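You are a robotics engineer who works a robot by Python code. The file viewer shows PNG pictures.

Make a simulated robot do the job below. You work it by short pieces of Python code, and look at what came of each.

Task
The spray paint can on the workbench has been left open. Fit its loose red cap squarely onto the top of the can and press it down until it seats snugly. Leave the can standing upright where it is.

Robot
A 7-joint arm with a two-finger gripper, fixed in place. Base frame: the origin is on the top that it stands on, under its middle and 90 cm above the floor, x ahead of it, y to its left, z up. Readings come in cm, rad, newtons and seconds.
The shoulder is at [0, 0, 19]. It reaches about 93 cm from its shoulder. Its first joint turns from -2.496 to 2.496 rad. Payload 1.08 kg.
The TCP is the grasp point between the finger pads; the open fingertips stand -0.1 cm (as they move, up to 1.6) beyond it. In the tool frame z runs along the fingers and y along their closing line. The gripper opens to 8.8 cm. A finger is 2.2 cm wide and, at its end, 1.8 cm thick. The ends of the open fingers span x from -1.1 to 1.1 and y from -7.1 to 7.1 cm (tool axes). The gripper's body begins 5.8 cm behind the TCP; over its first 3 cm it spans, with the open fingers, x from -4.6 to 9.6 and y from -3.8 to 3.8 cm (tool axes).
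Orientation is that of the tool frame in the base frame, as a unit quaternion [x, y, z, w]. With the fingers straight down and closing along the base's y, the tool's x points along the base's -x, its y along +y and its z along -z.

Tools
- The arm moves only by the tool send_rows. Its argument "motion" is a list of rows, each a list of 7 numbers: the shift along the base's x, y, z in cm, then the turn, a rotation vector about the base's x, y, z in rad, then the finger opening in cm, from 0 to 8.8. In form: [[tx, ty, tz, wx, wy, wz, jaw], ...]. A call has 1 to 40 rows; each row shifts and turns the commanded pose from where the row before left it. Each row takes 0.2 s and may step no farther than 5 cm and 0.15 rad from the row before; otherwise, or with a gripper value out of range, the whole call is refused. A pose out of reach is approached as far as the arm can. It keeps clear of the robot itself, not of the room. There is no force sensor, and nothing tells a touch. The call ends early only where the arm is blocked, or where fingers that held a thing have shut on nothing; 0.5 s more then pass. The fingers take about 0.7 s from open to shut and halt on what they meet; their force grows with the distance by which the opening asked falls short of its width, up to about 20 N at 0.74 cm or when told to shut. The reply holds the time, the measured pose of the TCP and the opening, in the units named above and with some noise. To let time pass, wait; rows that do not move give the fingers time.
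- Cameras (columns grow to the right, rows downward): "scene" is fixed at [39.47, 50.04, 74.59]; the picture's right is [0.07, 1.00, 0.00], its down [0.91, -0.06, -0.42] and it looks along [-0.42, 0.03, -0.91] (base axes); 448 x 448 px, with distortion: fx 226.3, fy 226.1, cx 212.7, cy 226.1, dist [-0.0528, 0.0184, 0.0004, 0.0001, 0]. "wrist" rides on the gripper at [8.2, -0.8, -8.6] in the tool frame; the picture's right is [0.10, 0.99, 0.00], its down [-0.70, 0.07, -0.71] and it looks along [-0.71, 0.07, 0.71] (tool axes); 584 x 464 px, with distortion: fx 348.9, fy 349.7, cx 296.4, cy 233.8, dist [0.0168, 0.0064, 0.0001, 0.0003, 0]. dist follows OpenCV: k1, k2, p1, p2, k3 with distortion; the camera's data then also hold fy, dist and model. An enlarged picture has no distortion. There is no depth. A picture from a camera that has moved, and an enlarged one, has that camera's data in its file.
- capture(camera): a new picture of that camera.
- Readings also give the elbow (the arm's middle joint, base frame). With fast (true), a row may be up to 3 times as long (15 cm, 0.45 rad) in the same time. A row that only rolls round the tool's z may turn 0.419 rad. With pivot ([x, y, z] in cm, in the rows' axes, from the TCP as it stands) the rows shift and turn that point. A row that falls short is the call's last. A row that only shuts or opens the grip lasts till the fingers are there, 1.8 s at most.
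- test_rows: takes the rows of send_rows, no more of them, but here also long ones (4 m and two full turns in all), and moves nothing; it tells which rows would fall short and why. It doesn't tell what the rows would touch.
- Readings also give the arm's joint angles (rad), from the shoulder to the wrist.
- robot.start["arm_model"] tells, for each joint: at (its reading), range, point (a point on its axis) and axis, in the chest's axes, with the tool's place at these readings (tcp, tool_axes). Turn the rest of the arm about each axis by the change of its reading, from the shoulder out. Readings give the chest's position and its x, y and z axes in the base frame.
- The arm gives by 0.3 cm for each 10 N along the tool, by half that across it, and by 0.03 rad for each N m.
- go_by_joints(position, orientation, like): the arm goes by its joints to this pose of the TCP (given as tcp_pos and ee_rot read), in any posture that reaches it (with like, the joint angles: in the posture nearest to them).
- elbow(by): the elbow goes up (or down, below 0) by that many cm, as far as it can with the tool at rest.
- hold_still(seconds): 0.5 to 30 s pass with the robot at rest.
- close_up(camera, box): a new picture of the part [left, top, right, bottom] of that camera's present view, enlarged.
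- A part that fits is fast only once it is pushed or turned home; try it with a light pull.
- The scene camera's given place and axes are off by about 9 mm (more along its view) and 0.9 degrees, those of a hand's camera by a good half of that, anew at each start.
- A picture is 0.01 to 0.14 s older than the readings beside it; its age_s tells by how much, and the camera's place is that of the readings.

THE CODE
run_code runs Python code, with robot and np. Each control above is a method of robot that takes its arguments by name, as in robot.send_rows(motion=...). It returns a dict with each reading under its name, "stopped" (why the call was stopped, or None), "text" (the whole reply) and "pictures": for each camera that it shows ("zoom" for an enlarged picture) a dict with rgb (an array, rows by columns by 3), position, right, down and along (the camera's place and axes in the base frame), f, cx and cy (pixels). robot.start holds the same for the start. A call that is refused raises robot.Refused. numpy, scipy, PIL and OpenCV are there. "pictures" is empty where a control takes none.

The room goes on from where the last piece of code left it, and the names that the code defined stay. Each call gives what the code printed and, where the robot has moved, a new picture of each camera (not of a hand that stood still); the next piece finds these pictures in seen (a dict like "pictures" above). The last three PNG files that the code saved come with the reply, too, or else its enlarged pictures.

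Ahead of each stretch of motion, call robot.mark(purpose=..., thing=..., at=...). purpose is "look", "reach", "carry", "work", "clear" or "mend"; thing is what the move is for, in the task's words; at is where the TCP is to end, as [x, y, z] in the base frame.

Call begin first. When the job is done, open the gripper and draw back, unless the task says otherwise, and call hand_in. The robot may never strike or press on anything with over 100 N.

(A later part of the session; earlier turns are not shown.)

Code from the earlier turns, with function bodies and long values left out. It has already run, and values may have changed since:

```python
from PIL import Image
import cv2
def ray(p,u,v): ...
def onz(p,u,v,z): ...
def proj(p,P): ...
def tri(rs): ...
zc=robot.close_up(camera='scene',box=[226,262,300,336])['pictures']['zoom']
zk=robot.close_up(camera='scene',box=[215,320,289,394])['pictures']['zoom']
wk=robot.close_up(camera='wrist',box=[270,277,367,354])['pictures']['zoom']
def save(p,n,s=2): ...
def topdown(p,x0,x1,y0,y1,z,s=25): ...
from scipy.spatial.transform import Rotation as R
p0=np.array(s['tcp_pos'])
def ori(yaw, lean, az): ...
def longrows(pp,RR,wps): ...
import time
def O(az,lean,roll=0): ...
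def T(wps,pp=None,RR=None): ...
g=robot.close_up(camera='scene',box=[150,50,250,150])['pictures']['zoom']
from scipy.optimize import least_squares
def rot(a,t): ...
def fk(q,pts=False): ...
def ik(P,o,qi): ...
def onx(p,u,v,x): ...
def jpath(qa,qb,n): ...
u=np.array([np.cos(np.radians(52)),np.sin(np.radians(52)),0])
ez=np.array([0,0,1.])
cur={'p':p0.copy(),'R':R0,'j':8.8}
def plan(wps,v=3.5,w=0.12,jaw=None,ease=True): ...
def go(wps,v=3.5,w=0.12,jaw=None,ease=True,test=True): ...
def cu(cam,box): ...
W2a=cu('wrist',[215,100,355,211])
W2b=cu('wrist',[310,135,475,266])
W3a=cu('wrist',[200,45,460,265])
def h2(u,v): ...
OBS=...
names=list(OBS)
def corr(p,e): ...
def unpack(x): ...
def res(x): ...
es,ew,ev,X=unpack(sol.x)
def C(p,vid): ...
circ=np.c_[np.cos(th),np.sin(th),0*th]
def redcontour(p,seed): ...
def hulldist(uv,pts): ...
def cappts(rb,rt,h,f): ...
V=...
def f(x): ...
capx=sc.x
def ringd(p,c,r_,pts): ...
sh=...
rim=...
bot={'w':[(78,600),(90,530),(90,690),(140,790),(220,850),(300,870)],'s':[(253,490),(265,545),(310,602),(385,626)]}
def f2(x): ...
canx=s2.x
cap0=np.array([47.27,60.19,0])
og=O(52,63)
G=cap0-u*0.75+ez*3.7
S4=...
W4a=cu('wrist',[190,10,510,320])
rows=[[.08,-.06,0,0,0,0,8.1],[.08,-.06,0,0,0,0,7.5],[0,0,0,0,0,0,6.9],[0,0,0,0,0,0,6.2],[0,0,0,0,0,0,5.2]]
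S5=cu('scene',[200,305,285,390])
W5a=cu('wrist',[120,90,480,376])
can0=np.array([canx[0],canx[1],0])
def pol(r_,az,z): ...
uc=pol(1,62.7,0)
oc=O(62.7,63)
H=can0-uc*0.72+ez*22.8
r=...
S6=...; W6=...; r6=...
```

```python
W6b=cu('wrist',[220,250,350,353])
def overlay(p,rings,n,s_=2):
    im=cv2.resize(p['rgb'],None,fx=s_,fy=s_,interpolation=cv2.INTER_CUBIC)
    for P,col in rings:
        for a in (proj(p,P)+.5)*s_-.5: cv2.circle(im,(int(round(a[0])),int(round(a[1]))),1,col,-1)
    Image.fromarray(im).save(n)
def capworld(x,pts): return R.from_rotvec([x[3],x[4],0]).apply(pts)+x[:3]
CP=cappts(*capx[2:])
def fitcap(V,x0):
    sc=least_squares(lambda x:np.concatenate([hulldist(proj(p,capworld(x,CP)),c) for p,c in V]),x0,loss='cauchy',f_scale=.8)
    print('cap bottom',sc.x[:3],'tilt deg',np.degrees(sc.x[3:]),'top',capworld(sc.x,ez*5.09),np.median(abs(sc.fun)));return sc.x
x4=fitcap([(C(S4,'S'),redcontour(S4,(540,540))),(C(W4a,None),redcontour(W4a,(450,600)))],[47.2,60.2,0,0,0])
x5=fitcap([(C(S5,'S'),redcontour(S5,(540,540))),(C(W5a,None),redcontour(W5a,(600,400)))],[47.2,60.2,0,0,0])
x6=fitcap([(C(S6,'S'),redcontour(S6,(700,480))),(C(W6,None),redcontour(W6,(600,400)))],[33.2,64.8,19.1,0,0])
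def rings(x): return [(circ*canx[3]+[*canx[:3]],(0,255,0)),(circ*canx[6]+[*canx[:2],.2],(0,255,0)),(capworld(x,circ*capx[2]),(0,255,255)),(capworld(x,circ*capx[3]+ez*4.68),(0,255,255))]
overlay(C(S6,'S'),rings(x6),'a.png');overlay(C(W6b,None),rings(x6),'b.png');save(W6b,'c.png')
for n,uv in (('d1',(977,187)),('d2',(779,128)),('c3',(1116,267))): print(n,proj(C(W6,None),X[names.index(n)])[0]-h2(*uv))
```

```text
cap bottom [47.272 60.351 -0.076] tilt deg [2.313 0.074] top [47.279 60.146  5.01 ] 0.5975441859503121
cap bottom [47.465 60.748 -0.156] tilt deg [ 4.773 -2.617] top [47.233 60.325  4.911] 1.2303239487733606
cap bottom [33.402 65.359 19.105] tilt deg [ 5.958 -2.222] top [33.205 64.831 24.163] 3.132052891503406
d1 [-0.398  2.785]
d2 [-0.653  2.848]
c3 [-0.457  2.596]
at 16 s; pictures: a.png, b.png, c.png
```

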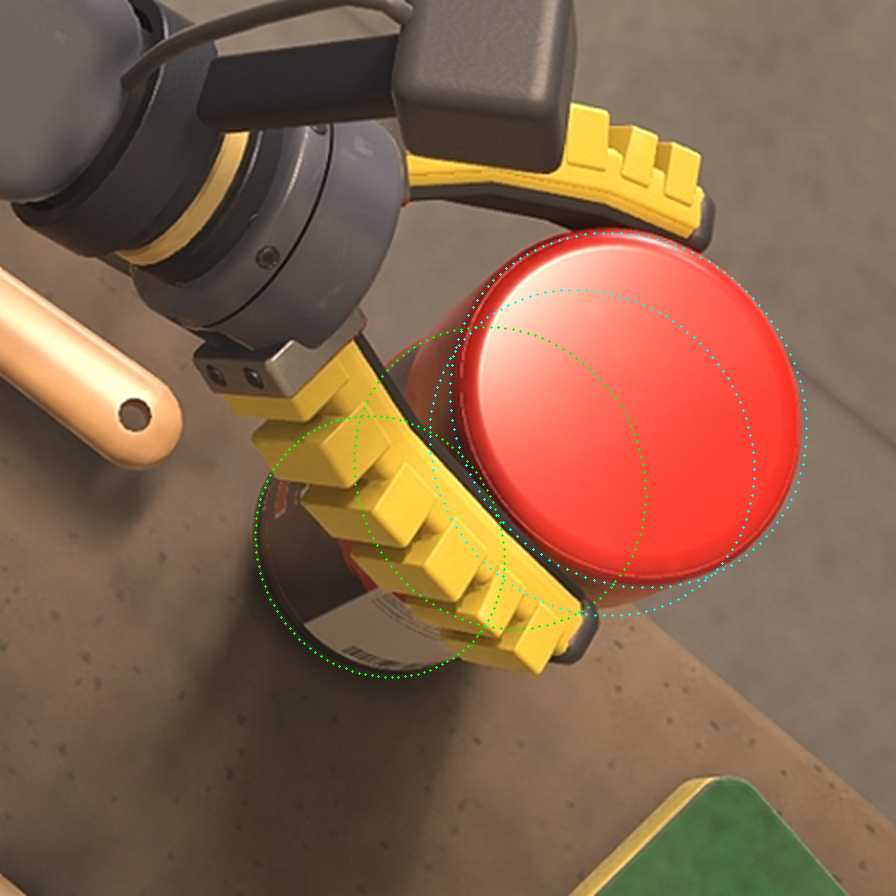

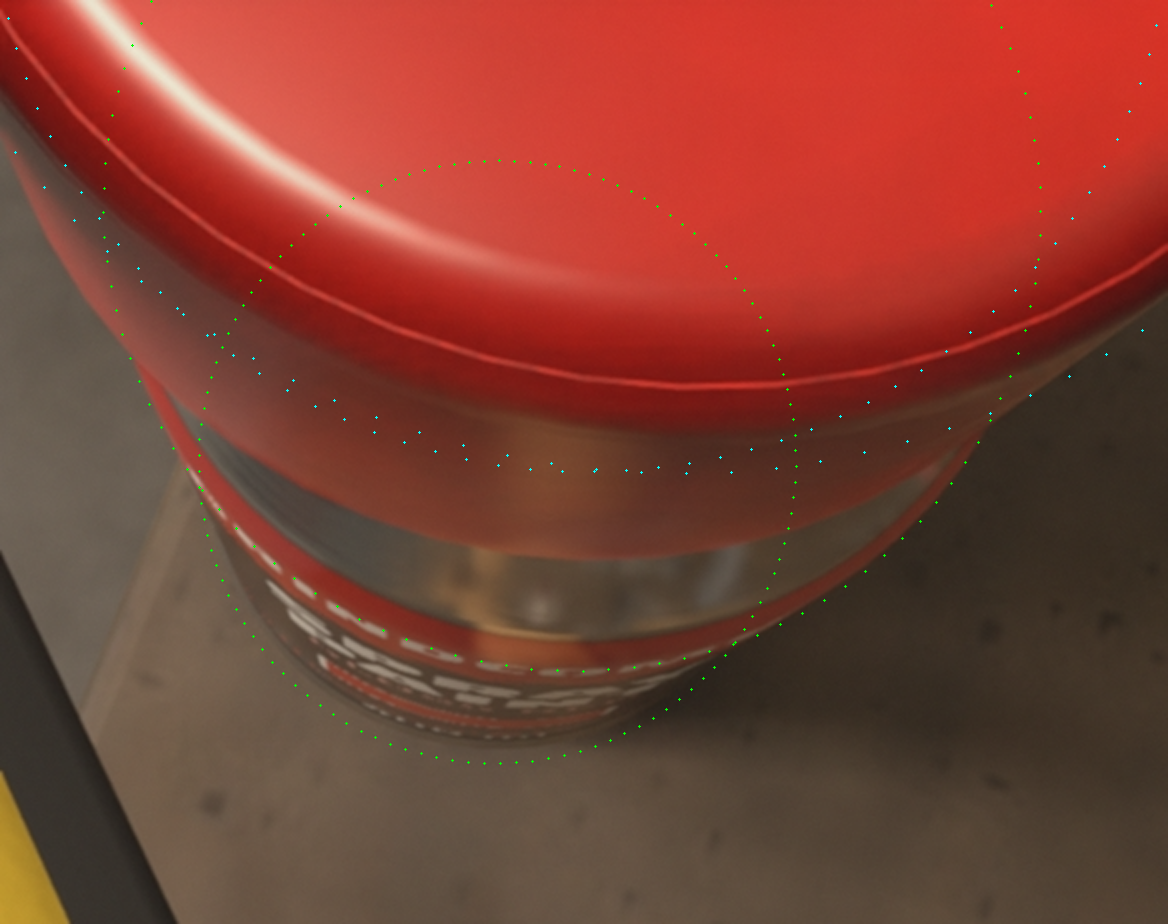

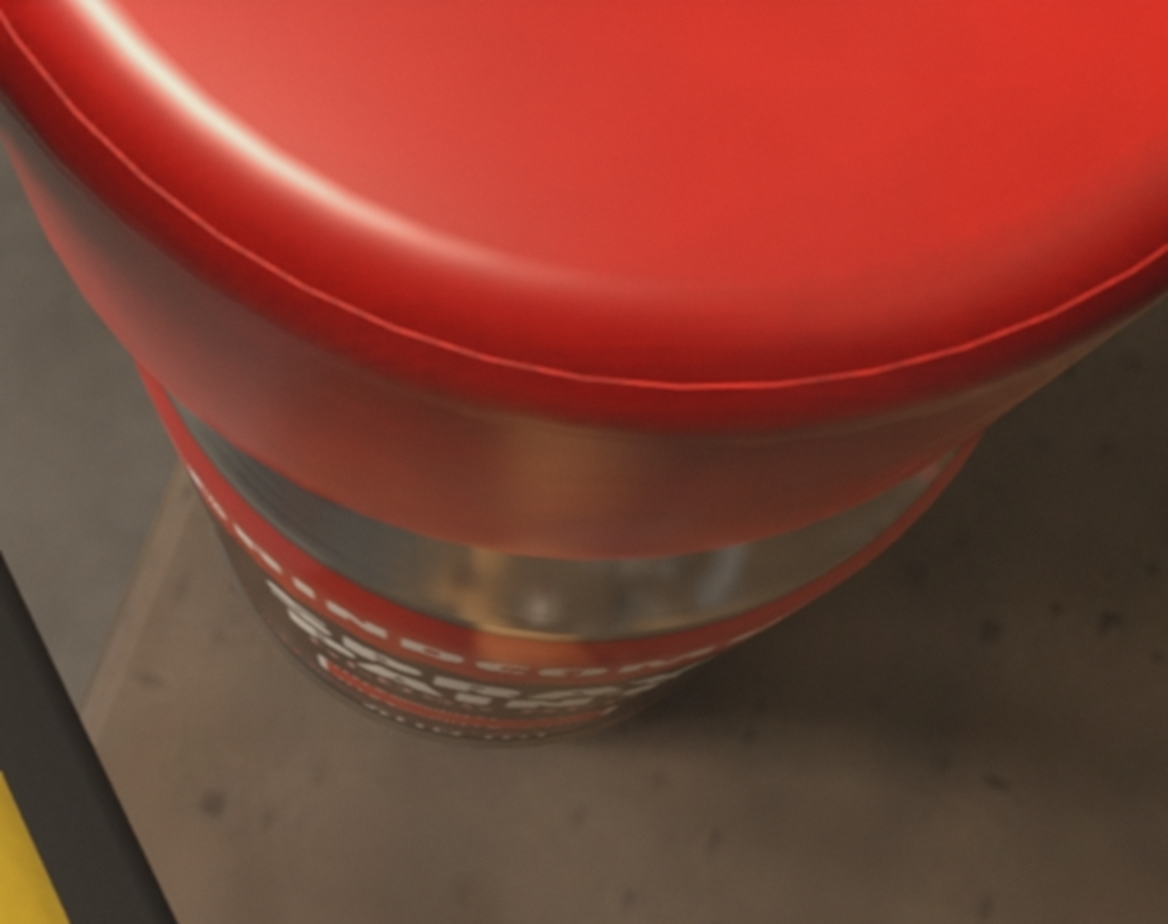

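```python
def subpix(p,uv,w=7):
    gr=cv2.cvtColor(p['rgb'],cv2.COLOR_RGB2GRAY)
    return cv2.cornerSubPix(gr,np.array([[uv]],np.float32),(w,w),(-1,-1),(3,50,.01))[0,0]
for n in ('c2','c3'):
    a=proj(C(W4a,None),X[names.index(n)])[0];b=subpix(W4a,a);print(n,a,b);OBS[n].append((3,W4a,tuple(b)))
OBS['c1'].append((4,W5a,h2(1122,518)))
OBS['d1'].append((5,W6,h2(977,187)));OBS['d2'].append((5,W6,h2(779,128)));OBS['c3'].append((5,W6,h2(1116,267)))
W6f=r6['pictures']['wrist'] if r6['pictures'] else seen['wrist']
for n in ('c1','c2','d3','d4'):
    a=proj(C(W6f,None),X[names.index(n)])[0]-[0,1.5];b=subpix(W6f,a,4);print(n,a,b)
    if n!='c1' or a[0]>450: OBS[n].append((5,W6f,tuple(b)))
for p in (W6,W6b,W6f): print(p['position'],p['along'])
H2=lambda L:np.array([h2(*a) for a in L])
def farside(p,seed,cen,d):
    c=redcontour(p,seed);v=c-h2(*cen);v/=np.linalg.norm(v,axis=1)[:,None];return c[v@np.array(d)>.25][::4]
capobs0=[('S',zk,V[0][1][::4]),(0,wk,V[1][1][::4]),(1,W2b,V[2][1][::4]),(2,W3a,farside(W3a,(450,500),(440,550),(0,-1))),(2,W3a,H2([(220,690),(245,770),(300,832),(550,822),(600,760),(645,675)])),(3,W4a,farside(W4a,(450,600),(370,600),(0,-1)))]
capobs6=[('S',S6,H2([(407,385),(418,350),(445,313),(480,283),(610,609),(660,591),(720,567),(775,510),(800,430),(785,345),(735,272),(610,229),(540,241)])),
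 (5,W6,farside(W6,(600,400),(565,390),(0,-1))),
 (5,W6b,H2([(20,175),(50,240),(90,305),(135,360),(200,422),(300,484),(400,526),(500,551),(600,558),(700,549),(800,522),(900,478),(950,447),(1000,412),(1100,342)]))]
shobs=[(1,W2a,H2(sh['w'])),('S',zc,H2(sh['s'])),(0,wk,H2(sh['k'])),(5,W6b,H2([(180,425),(230,490),(300,550),(400,605),(500,634),(600,640),(700,625),(800,585),(880,535),(930,485)]))]
rimobs=[(1,W2a,H2(rim['w'])),('S',zc,H2(rim['s']))]
botobs=[(1,W2a,H2(bot['w'])),('S',zc,H2(bot['s'])),(5,W6b,H2([(400,726),(500,746),(600,730)]))]
NV=6;NB=12+6*NV+3*len(names)
def res2(y):
    x=y[:NB];es,ew,ev,X=unpack(x);cn=y[NB:NB+7];cp=y[NB+7:NB+13];x6=y[NB+13:]
    c=lambda p,v:corr(p,es if v=='S' else ew+ev[v])
    out=[res(x)];P=cappts(*cp[2:])
    for ob,z,r_ in((shobs,cn[2],cn[3]),(rimobs,cn[4],cn[5]),(botobs,.2,cn[6])):
        for v,p,pts in ob: out.append(hulldist(proj(c(p,v),circ*r_+[cn[0],cn[1],z]),pts)/1.5)
    for v,p,pts in capobs0: out.append(hulldist(proj(c(p,v),P+[cp[0],cp[1],0]),pts)/2)
    for v,p,pts in capobs6: out.append(hulldist(proj(c(p,v),capworld(x6,P)),pts)/1.5)
    return np.concatenate(out)
y0=np.r_[es,ew,ev.ravel(),np.zeros(18),X.ravel(),canx,capx,33.2,64.8,19.1,0,0]
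t=time.time();so=least_squares(res2,y0,loss='soft_l1',f_scale=1.5,x_scale='jac',max_nfev=25);print(time.time()-t,so.cost,len(so.fun))
y=so.x;es,ew,ev,X=unpack(y[:NB]);canx=y[NB:NB+7];capx=y[NB+7:NB+13];x6=y[NB+13:]
print(es,ew,ev,sep='\n');print('can',canx,'cap',capx);print('held',x6[:3],np.degrees(x6[3:]))
overlay(C(S6,'S'),rings(x6),'a.png');overlay(C(W6b,5),rings(x6),'b.png')
```

```text
c2 [505.256  67.558] [505.444  67.823]
c3 [326.815  15.234] [326.857  15.51 ]
c1 [497.7   299.808] [497.129 299.309]
c2 [525.287 200.386] [525.186 200.349]
d3 [380.628  49.569] [380.434  49.417]
d4 [436.655  65.88 ] [436.628  65.982]
[30.37 61.06 34.12] [ 0.21   0.241 -0.948]
[30.37 61.06 34.12] [ 0.21   0.241 -0.948]
[30.37 61.06 34.12] [ 0.21   0.241 -0.948]
4.617098569869995 126.69047111233436 435
[-0.059  0.362 -0.224  0.002  0.001  0.001]
[ 0.139 -0.4   -0.914 -0.003  0.     0.011]
[[-0.003 -0.007 -0.003  0.001  0.     0.   ]
 [ 0.033 -0.017  0.013  0.    -0.     0.   ]
 [-0.023 -0.041  0.03   0.001 -0.001 -0.   ]
 [-0.012 -0.023  0.003  0.001 -0.001 -0.   ]
 [ 0.032  0.044 -0.016 -0.002  0.002  0.001]
 [-0.021  0.05  -0.031 -0.001  0.    -0.   ]]
can [33.386 64.613 14.474  3.129 16.612  1.637  3.29 ] cap [47.345 60.18   3.155  3.19   5.131  0.512]
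held [33.229 64.81  19.309] [-0.173  0.914]
at 16 s; pictures: a.png, b.png
```

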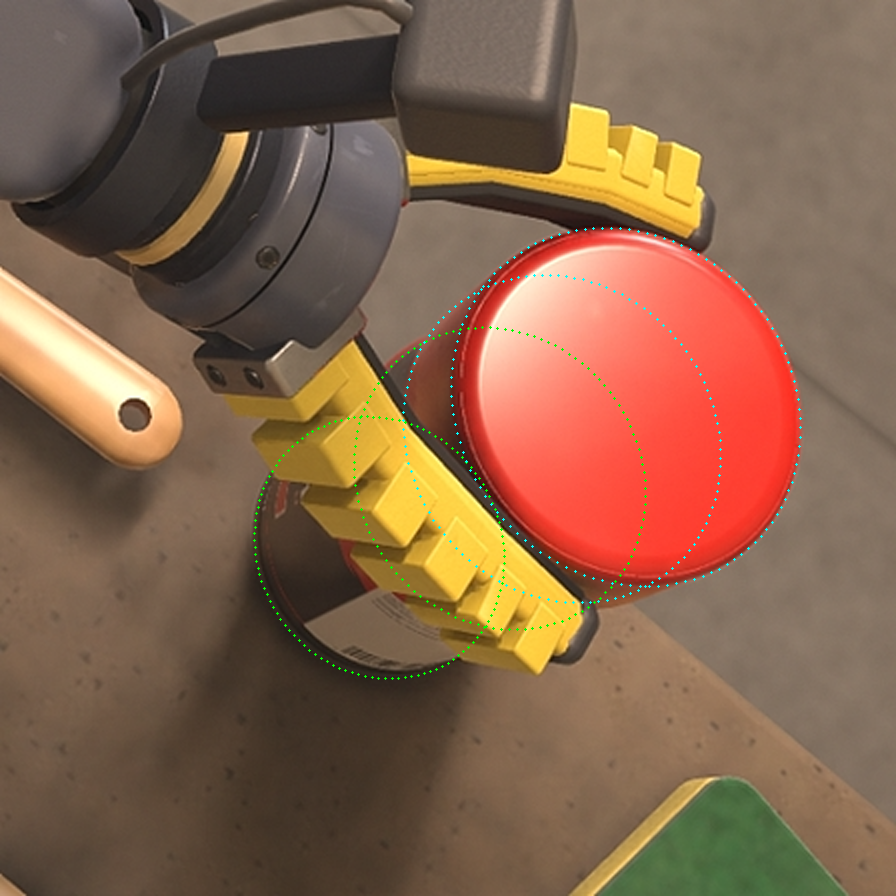

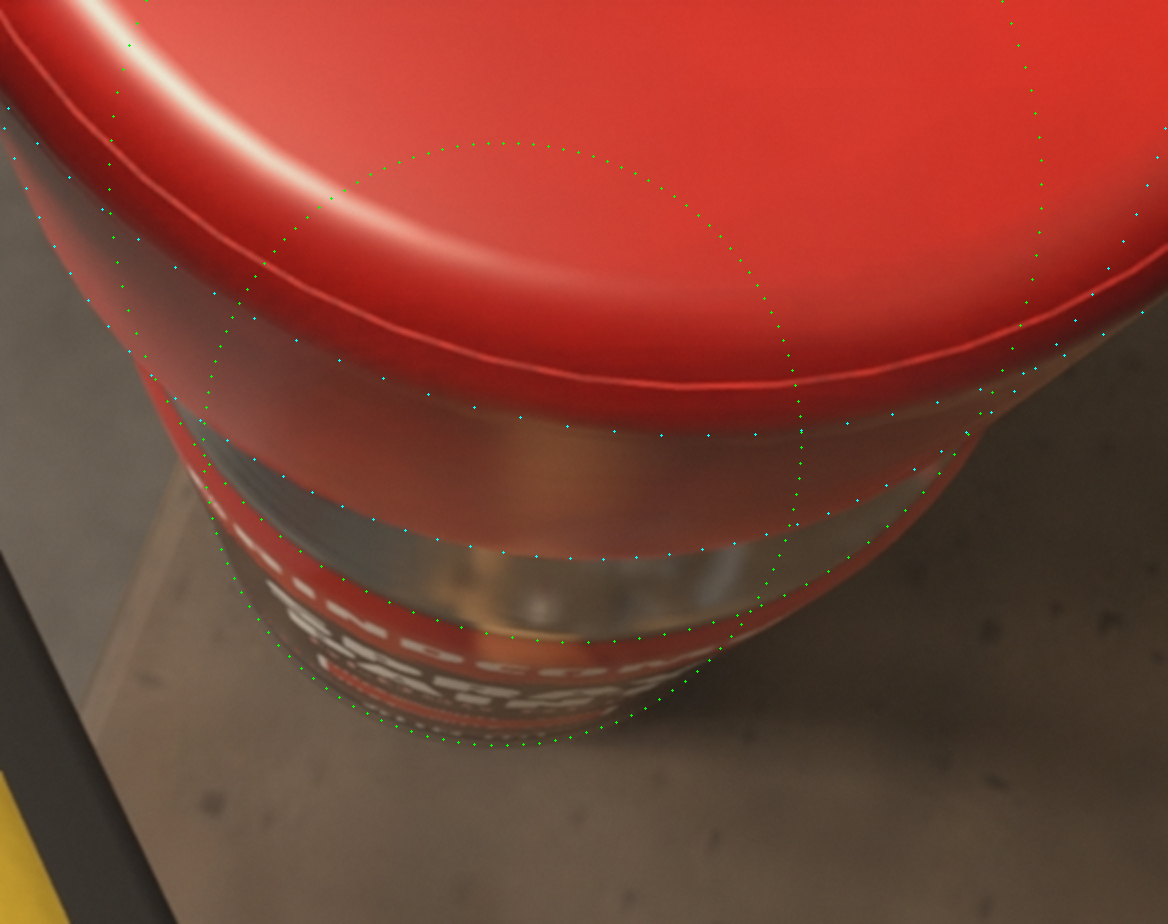

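```python
CP=cappts(*capx[2:])
R6=R.from_quat(r6['ee_rot']);off=R6.inv().apply(x6[:3]-r6['tcp_pos']);axl=R6.inv().apply(R.from_rotvec([*x6[3:],0]).apply(ez))
def held(r):
    Rr=R.from_quat(r['ee_rot']);a=Rr.apply(axl);return np.r_[Rr.apply(off)+r['tcp_pos'],-a[1],a[0]]
oc2=R.from_rotvec([0,-.006,0])*oc
P=cur['p']+[.11,-.15,0]
r=go([(P-ez*1.2,oc2),(P-ez*3.7,oc2)],v=1.2)
r7=r;x7=held(r);print(x7,canx[:3])
S7=cu('scene',[226,258,300,332]);W7=cu('wrist',[120,90,480,376]);W7b=cu('wrist',[220,250,350,353])
overlay(C(S7,'S'),rings(x7),'a.png');overlay(C(W7b,None),rings(x7),'b.png')
```

```text
6 rows t: 17.5
tcp_pos: [33.02, 63.98, 19.25]
ee_rot: [0.728, 0.444, 0.448, -0.27]
gripper_width: 6.0
joint angles: [-0.721, 0.415, -0.291, 0.218, 0.693, -0.045, 2.691]
elbow: [17.76, 33.19, 38.7]
joints allow a turn about the tool's z of: [2.443, -4.363]
chest position: [-0.04, 0.01, 27.43]
chest axes: [[1.0, 0.0, 0.0], [0.0, 1.0, 0.0], [0.0, 0.0, 1.0]] stopped None
err [-0.037  0.183  0.15 ] [-0.001  0.001 -0.002]
[33.369 64.63  15.709 -0.003  0.016] [33.386 64.613 14.474]
at 17 s; pictures: scene, wrist, a.png, b.png
```

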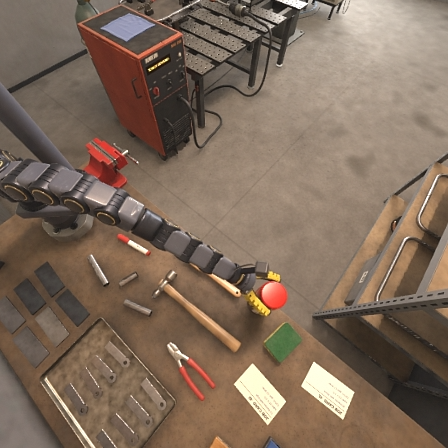

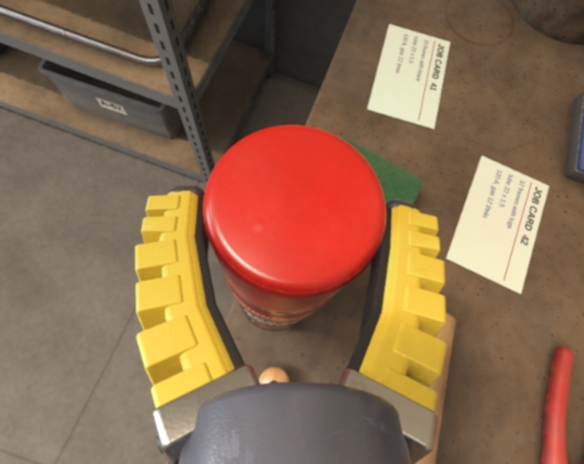

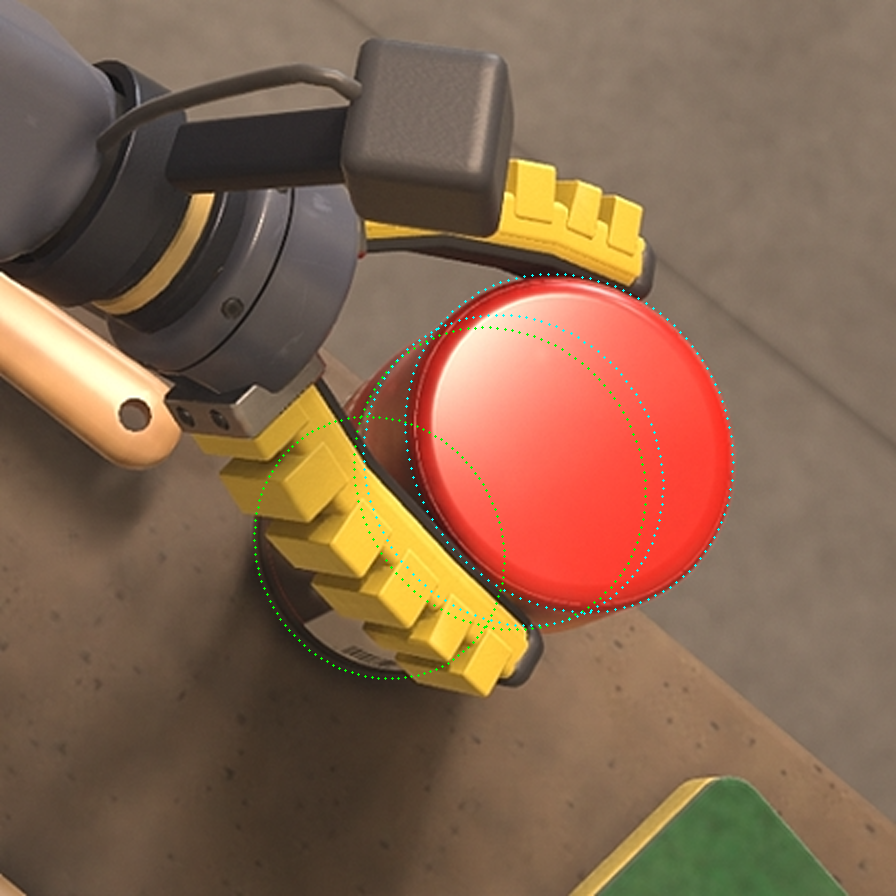

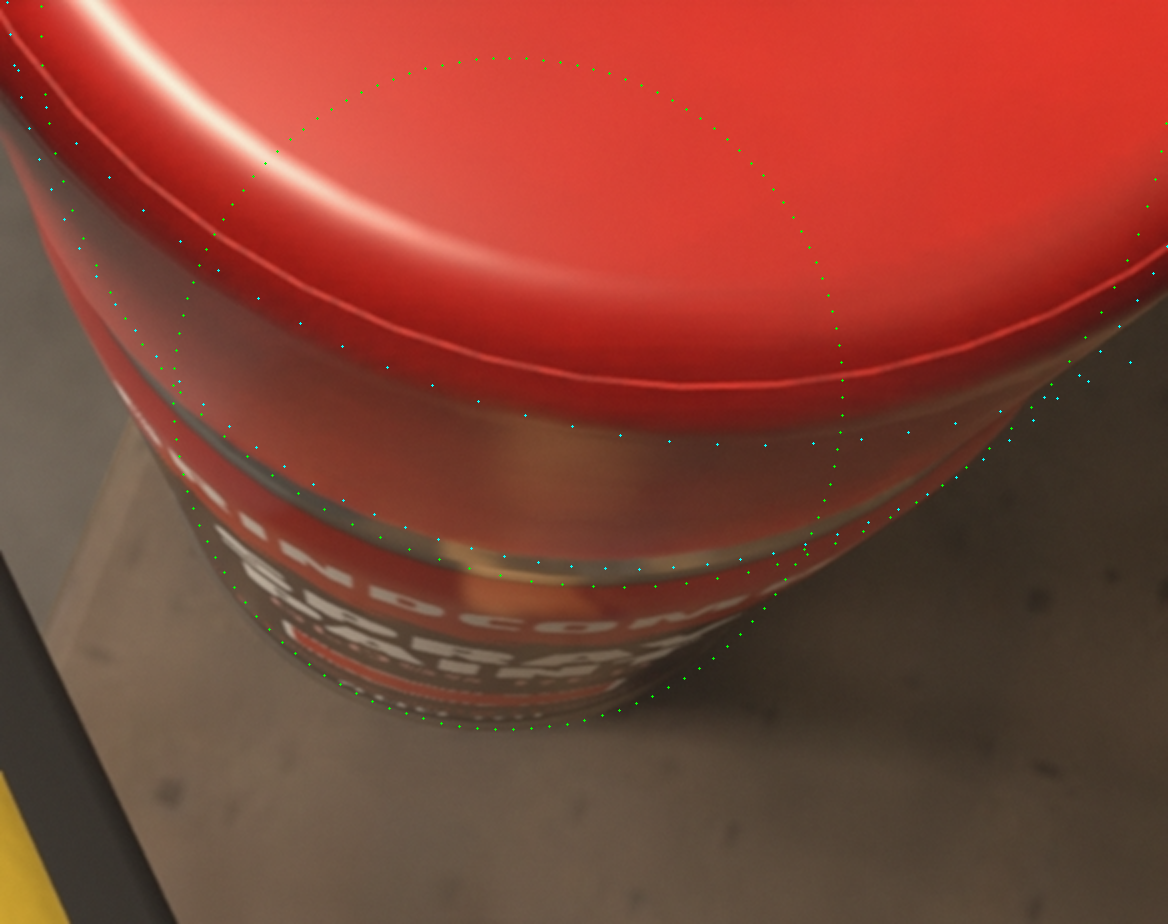

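```python
robot.mark(purpose='work',thing='red cap',at=(cur['p']-ez*1.7).tolist())
r=go([(cur['p']-ez*1.7,oc2)],v=.35)
def look(r):
    global Sx,Wx,Wxb
    x=held(r);print('cap by grip',x,canx[:3])
    Sx=cu('scene',[226,258,300,332]);Wx=cu('wrist',[120,90,480,376]);Wxb=cu('wrist',[220,250,350,353])
    overlay(C(Sx,'S'),rings(x),'a.png');overlay(C(Wxb,None),rings(x),'b.png');save(Wx,'c.png')
    return Sx,Wx,Wxb
r8=r;L8=look(r)
```

```text
7 rows t: 19.2
tcp_pos: [32.93, 64.08, 17.91]
ee_rot: [0.725, 0.443, 0.452, -0.272]
gripper_width: 5.88
joint angles: [-0.696, 0.426, -0.309, 0.215, 0.689, -0.056, 2.695]
elbow: [18.04, 32.88, 37.84]
joints allow a turn about the tool's z of: [2.443, -4.189]
chest position: [-0.04, 0.01, 27.43]
chest axes: [[1.0, 0.0, 0.0001], [0.0, 1.0, 0.0002], [-0.0001, -0.0002, 1.0]] stopped None
err [-0.127  0.283  0.51 ] [ 0.008 -0.005 -0.001]
cap by grip [33.301 64.762 14.377  0.006  0.01 ] [33.386 64.613 14.474]
at 19 s; pictures: scene, wrist, a.png, b.png, c.png
```

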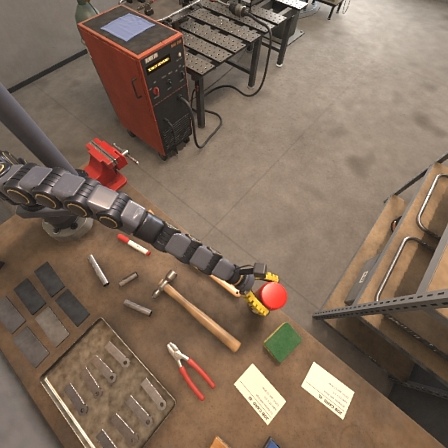

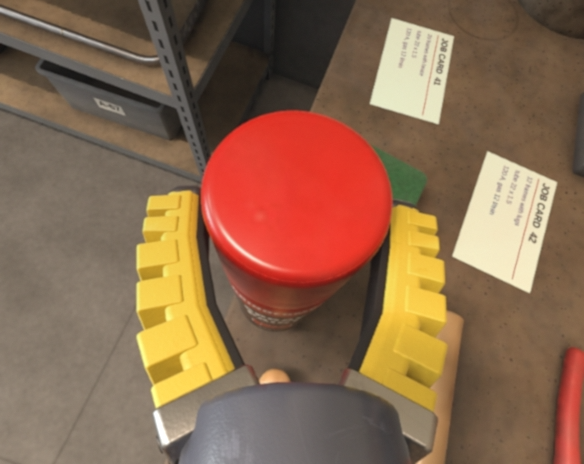

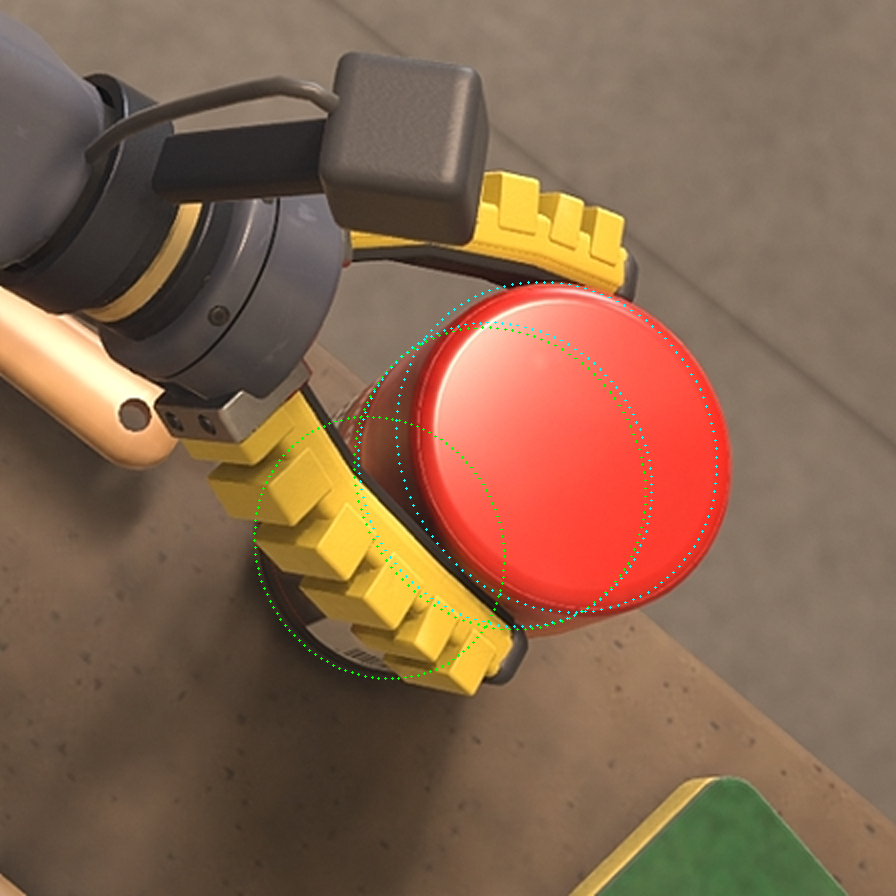

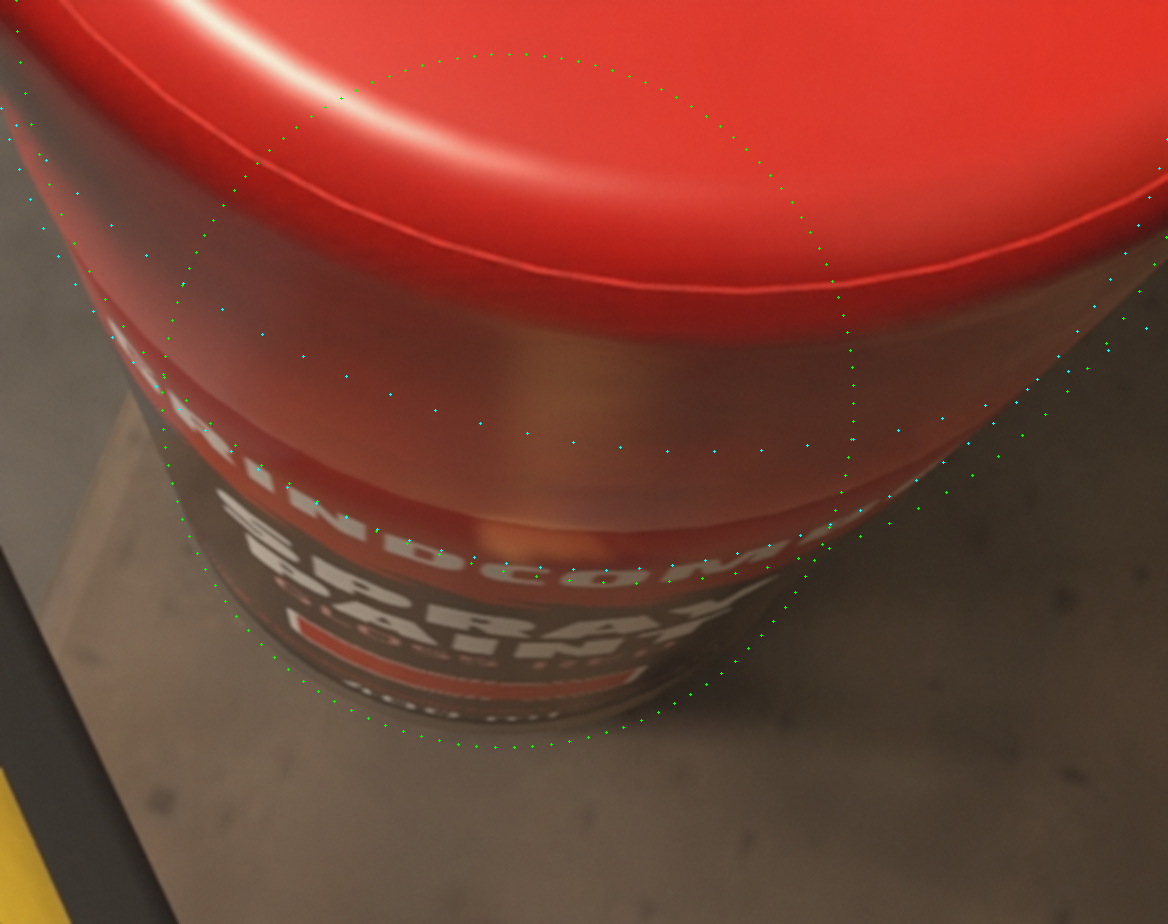

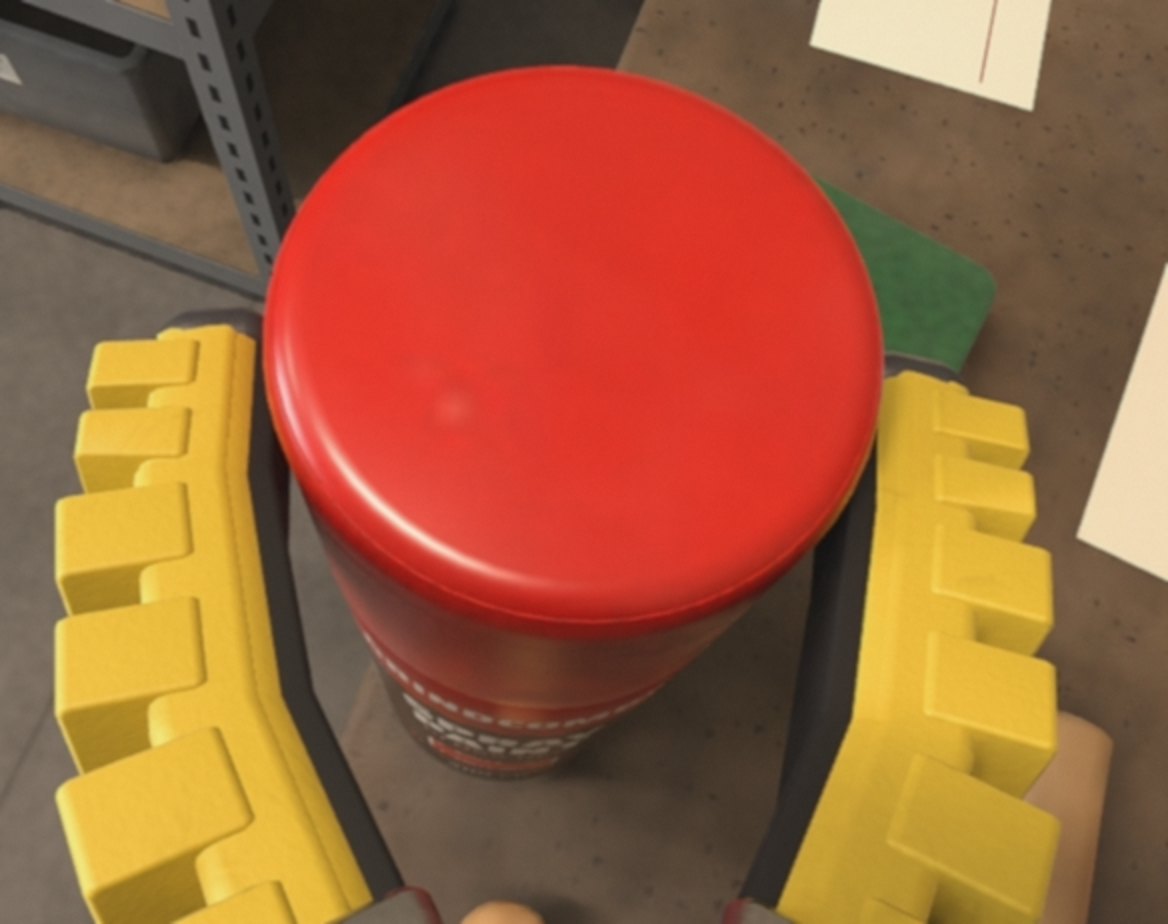

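```python
def viewfix(Wf):
    obs=[]
    for n in ('c1','c2','c3','d1','d2','d3','d4'):
        P=X[names.index(n)];a=proj(C(Wf,None),P)[0]
        if not(8<a[0]<576 and 8<a[1]<456):continue
        b=subpix(Wf,subpix(Wf,a,6),4)
        if np.linalg.norm(a-b)<7: obs.append((P,b))
    f=lambda e:np.r_[e/[.06,.06,.06,.004,.004,.004],np.concatenate([(proj(corr(Wf,ew+e),P)[0]-b)/.3 for P,b in obs])]
    so=least_squares(f,np.zeros(6),loss='soft_l1');print('view',len(obs),so.x,so.cost);return so.x
Wf8=seen['wrist'];e8=viewfix(Wf8)
S8,W8,W8b=L8
overlay(corr(W8b,ew+e8),rings(held(r8))[:2],'b.png')
save(S8,'a.png')
S8l=cu('scene',[240,285,280,325]);save(S8l,'c.png')
```

```text
view 7 [ 0.037  0.046  0.001 -0.003  0.002  0.003] 3.5319475342966804
at 19 s; pictures: b.png, a.png, c.png
```

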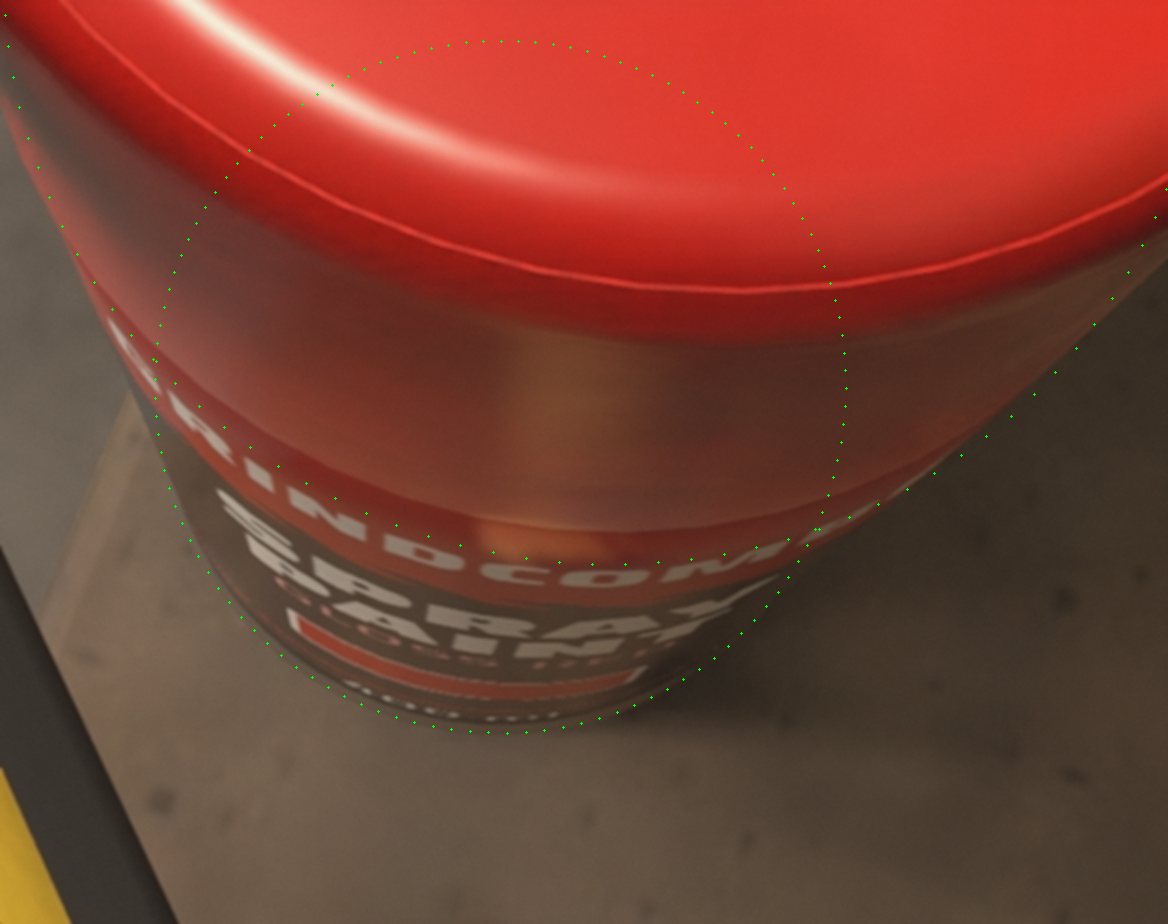

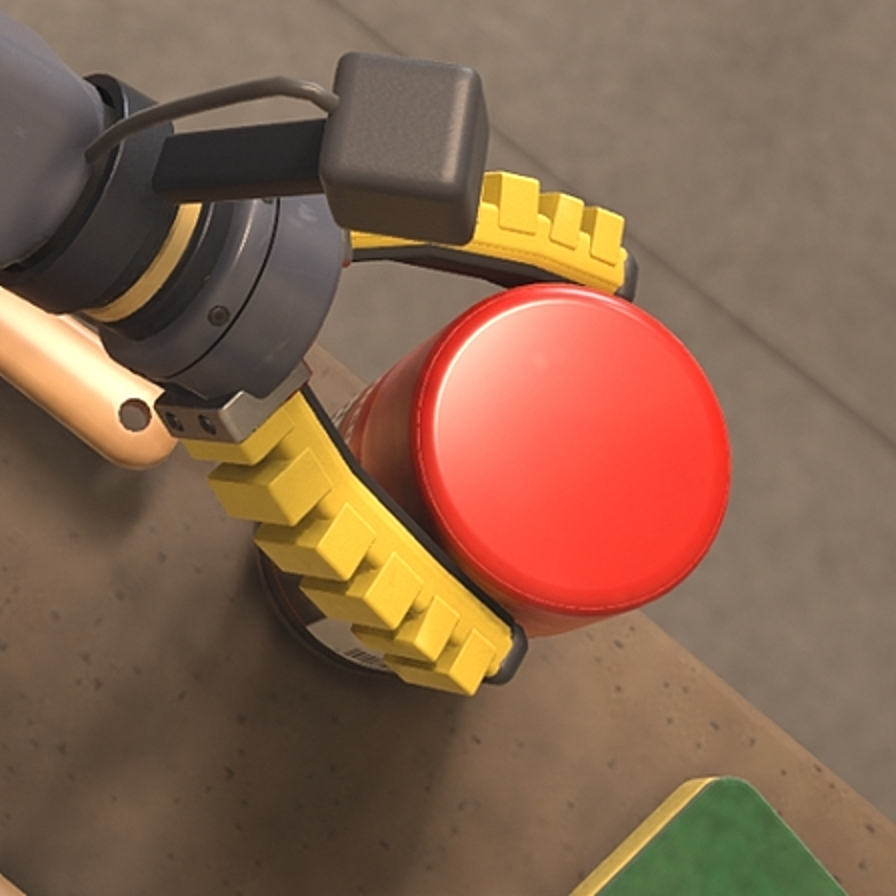

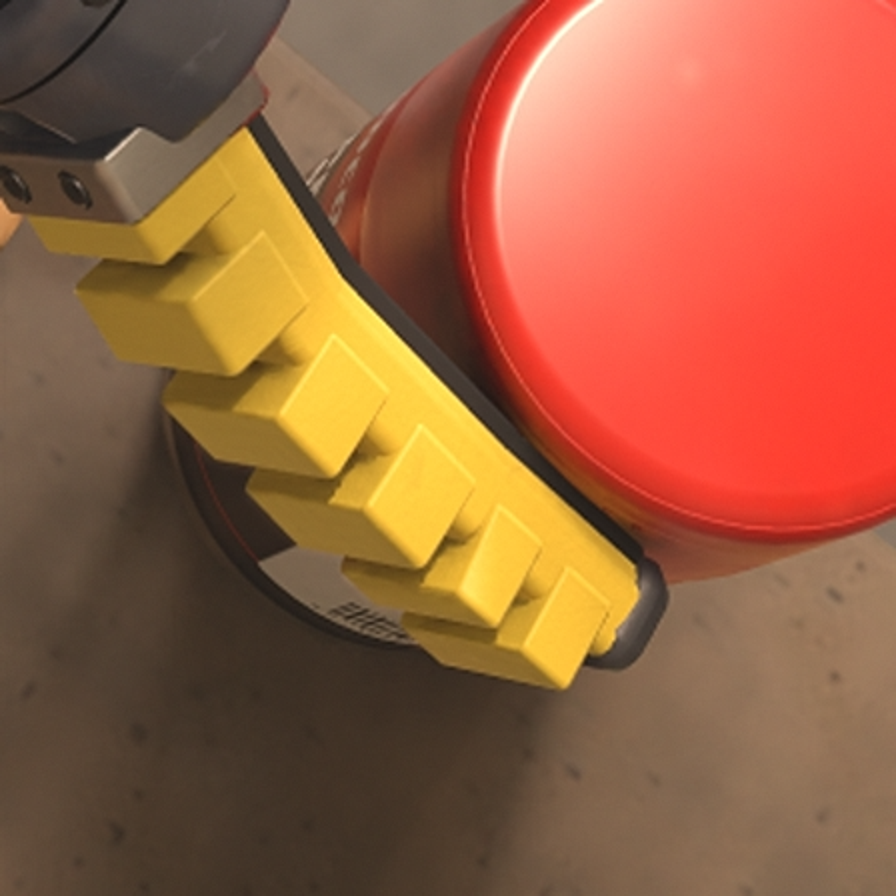

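```python
x8=fitcap([(C(S8,'S'),farside(S8,(650,500),(572,448),(1,.3))),(C(S8l,'S'),H2([(360,255),(368,200),(390,145),(430,90),(480,42),(690,581),(760,565)])),
  (corr(W8,ew+e8),farside(W8,(600,400),(575,350),(0,-1))),(corr(W8b,ew+e8),H2([(20,150),(95,275),(170,360),(250,425),(350,478),(480,518),(600,532),(700,527),(800,505),(900,467),(1050,368)]))],held(r8))
def oncyl(p,uv,c,r_):
    o_,d=ray(p,*uv);a=d[:2]@d[:2];b=2*d[:2]@(o_[:2]-c[:2]);cc=((o_[:2]-c[:2])**2).sum()-r_*r_
    return o_+d*(-b-np.sqrt(b*b-4*a*cc))/2/a
e7=viewfix(r7['pictures']['wrist']) if r7['pictures'] else np.zeros(6)
print(r7['pictures'].keys())
Opt,_=tri([ray(C(W2a,1),*h2(557,812)),ray(corr(W7b,ew+e7),*h2(582,626)),ray(C(wk,0),*h2(903,562))]);print('O',Opt,_,np.hypot(*(Opt[:2]-canx[:2])))
print('O now',onz(corr(W8b,ew+e8),*h2(603,579),Opt[2]),'before',onz(corr(W7b,ew+e7),*h2(582,626),Opt[2]))
print('dot',tri([ray(C(S8,'S'),*h2(541,359)),ray(corr(W8,ew+e8),*h2(453,407))]))
```

```text
cap bottom [33.381 64.733 15.051] tilt deg [-1.246  0.934] top [33.464 64.844 20.139] 0.8927547097316051
dict_keys([])
O [32.134 61.699 12.998] [np.float64(0.229082023467138), np.float64(0.180331415412087), np.float64(0.06843824507599391)] 3.172179471065388
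O now [32.134 61.813 12.998] before [31.955 61.722 12.998]
dot (array([31.874, 64.428, 20.226]), [np.float64(0.006454803361322092), np.float64(0.006454803361285875)])
at 19 s; pictures: none, as the robot has not moved
```

```python
robot.mark(purpose='work',thing='red cap',at=(cur['p']+ez*1.0).tolist())
r=go([(cur['p']+ez*1.0,oc2)],v=.35)
r9=r;L9=look(r);S9,W9,W9b=L9
S9l=cu('scene',[240,285,280,325]);save(S9l,'c.png');save(S9,'a.png');save(W9b,'b.png')
```

```text
5 rows t: 20.8
tcp_pos: [32.97, 63.89, 18.51]
ee_rot: [0.727, 0.443, 0.449, -0.271]
gripper_width: 5.85
joint angles: [-0.705, 0.421, -0.304, 0.216, 0.696, -0.049, 2.691]
elbow: [18.18, 33.16, 38.33]
joints allow a turn about the tool's z of: [2.443, -4.363]
chest position: [-0.04, 0.01, 27.43]
chest axes: [[1.0, 0.0, 0.0], [0.0, 1.0, 0.0], [0.0, 0.0, 1.0]] stopped None
err [-0.087  0.093  0.11 ] [ 0.002  0.    -0.002]
cap by grip [33.323 64.553 14.972  0.001  0.015] [33.386 64.613 14.474]
at 21 s; pictures: scene, wrist, c.png, a.png, b.png
```

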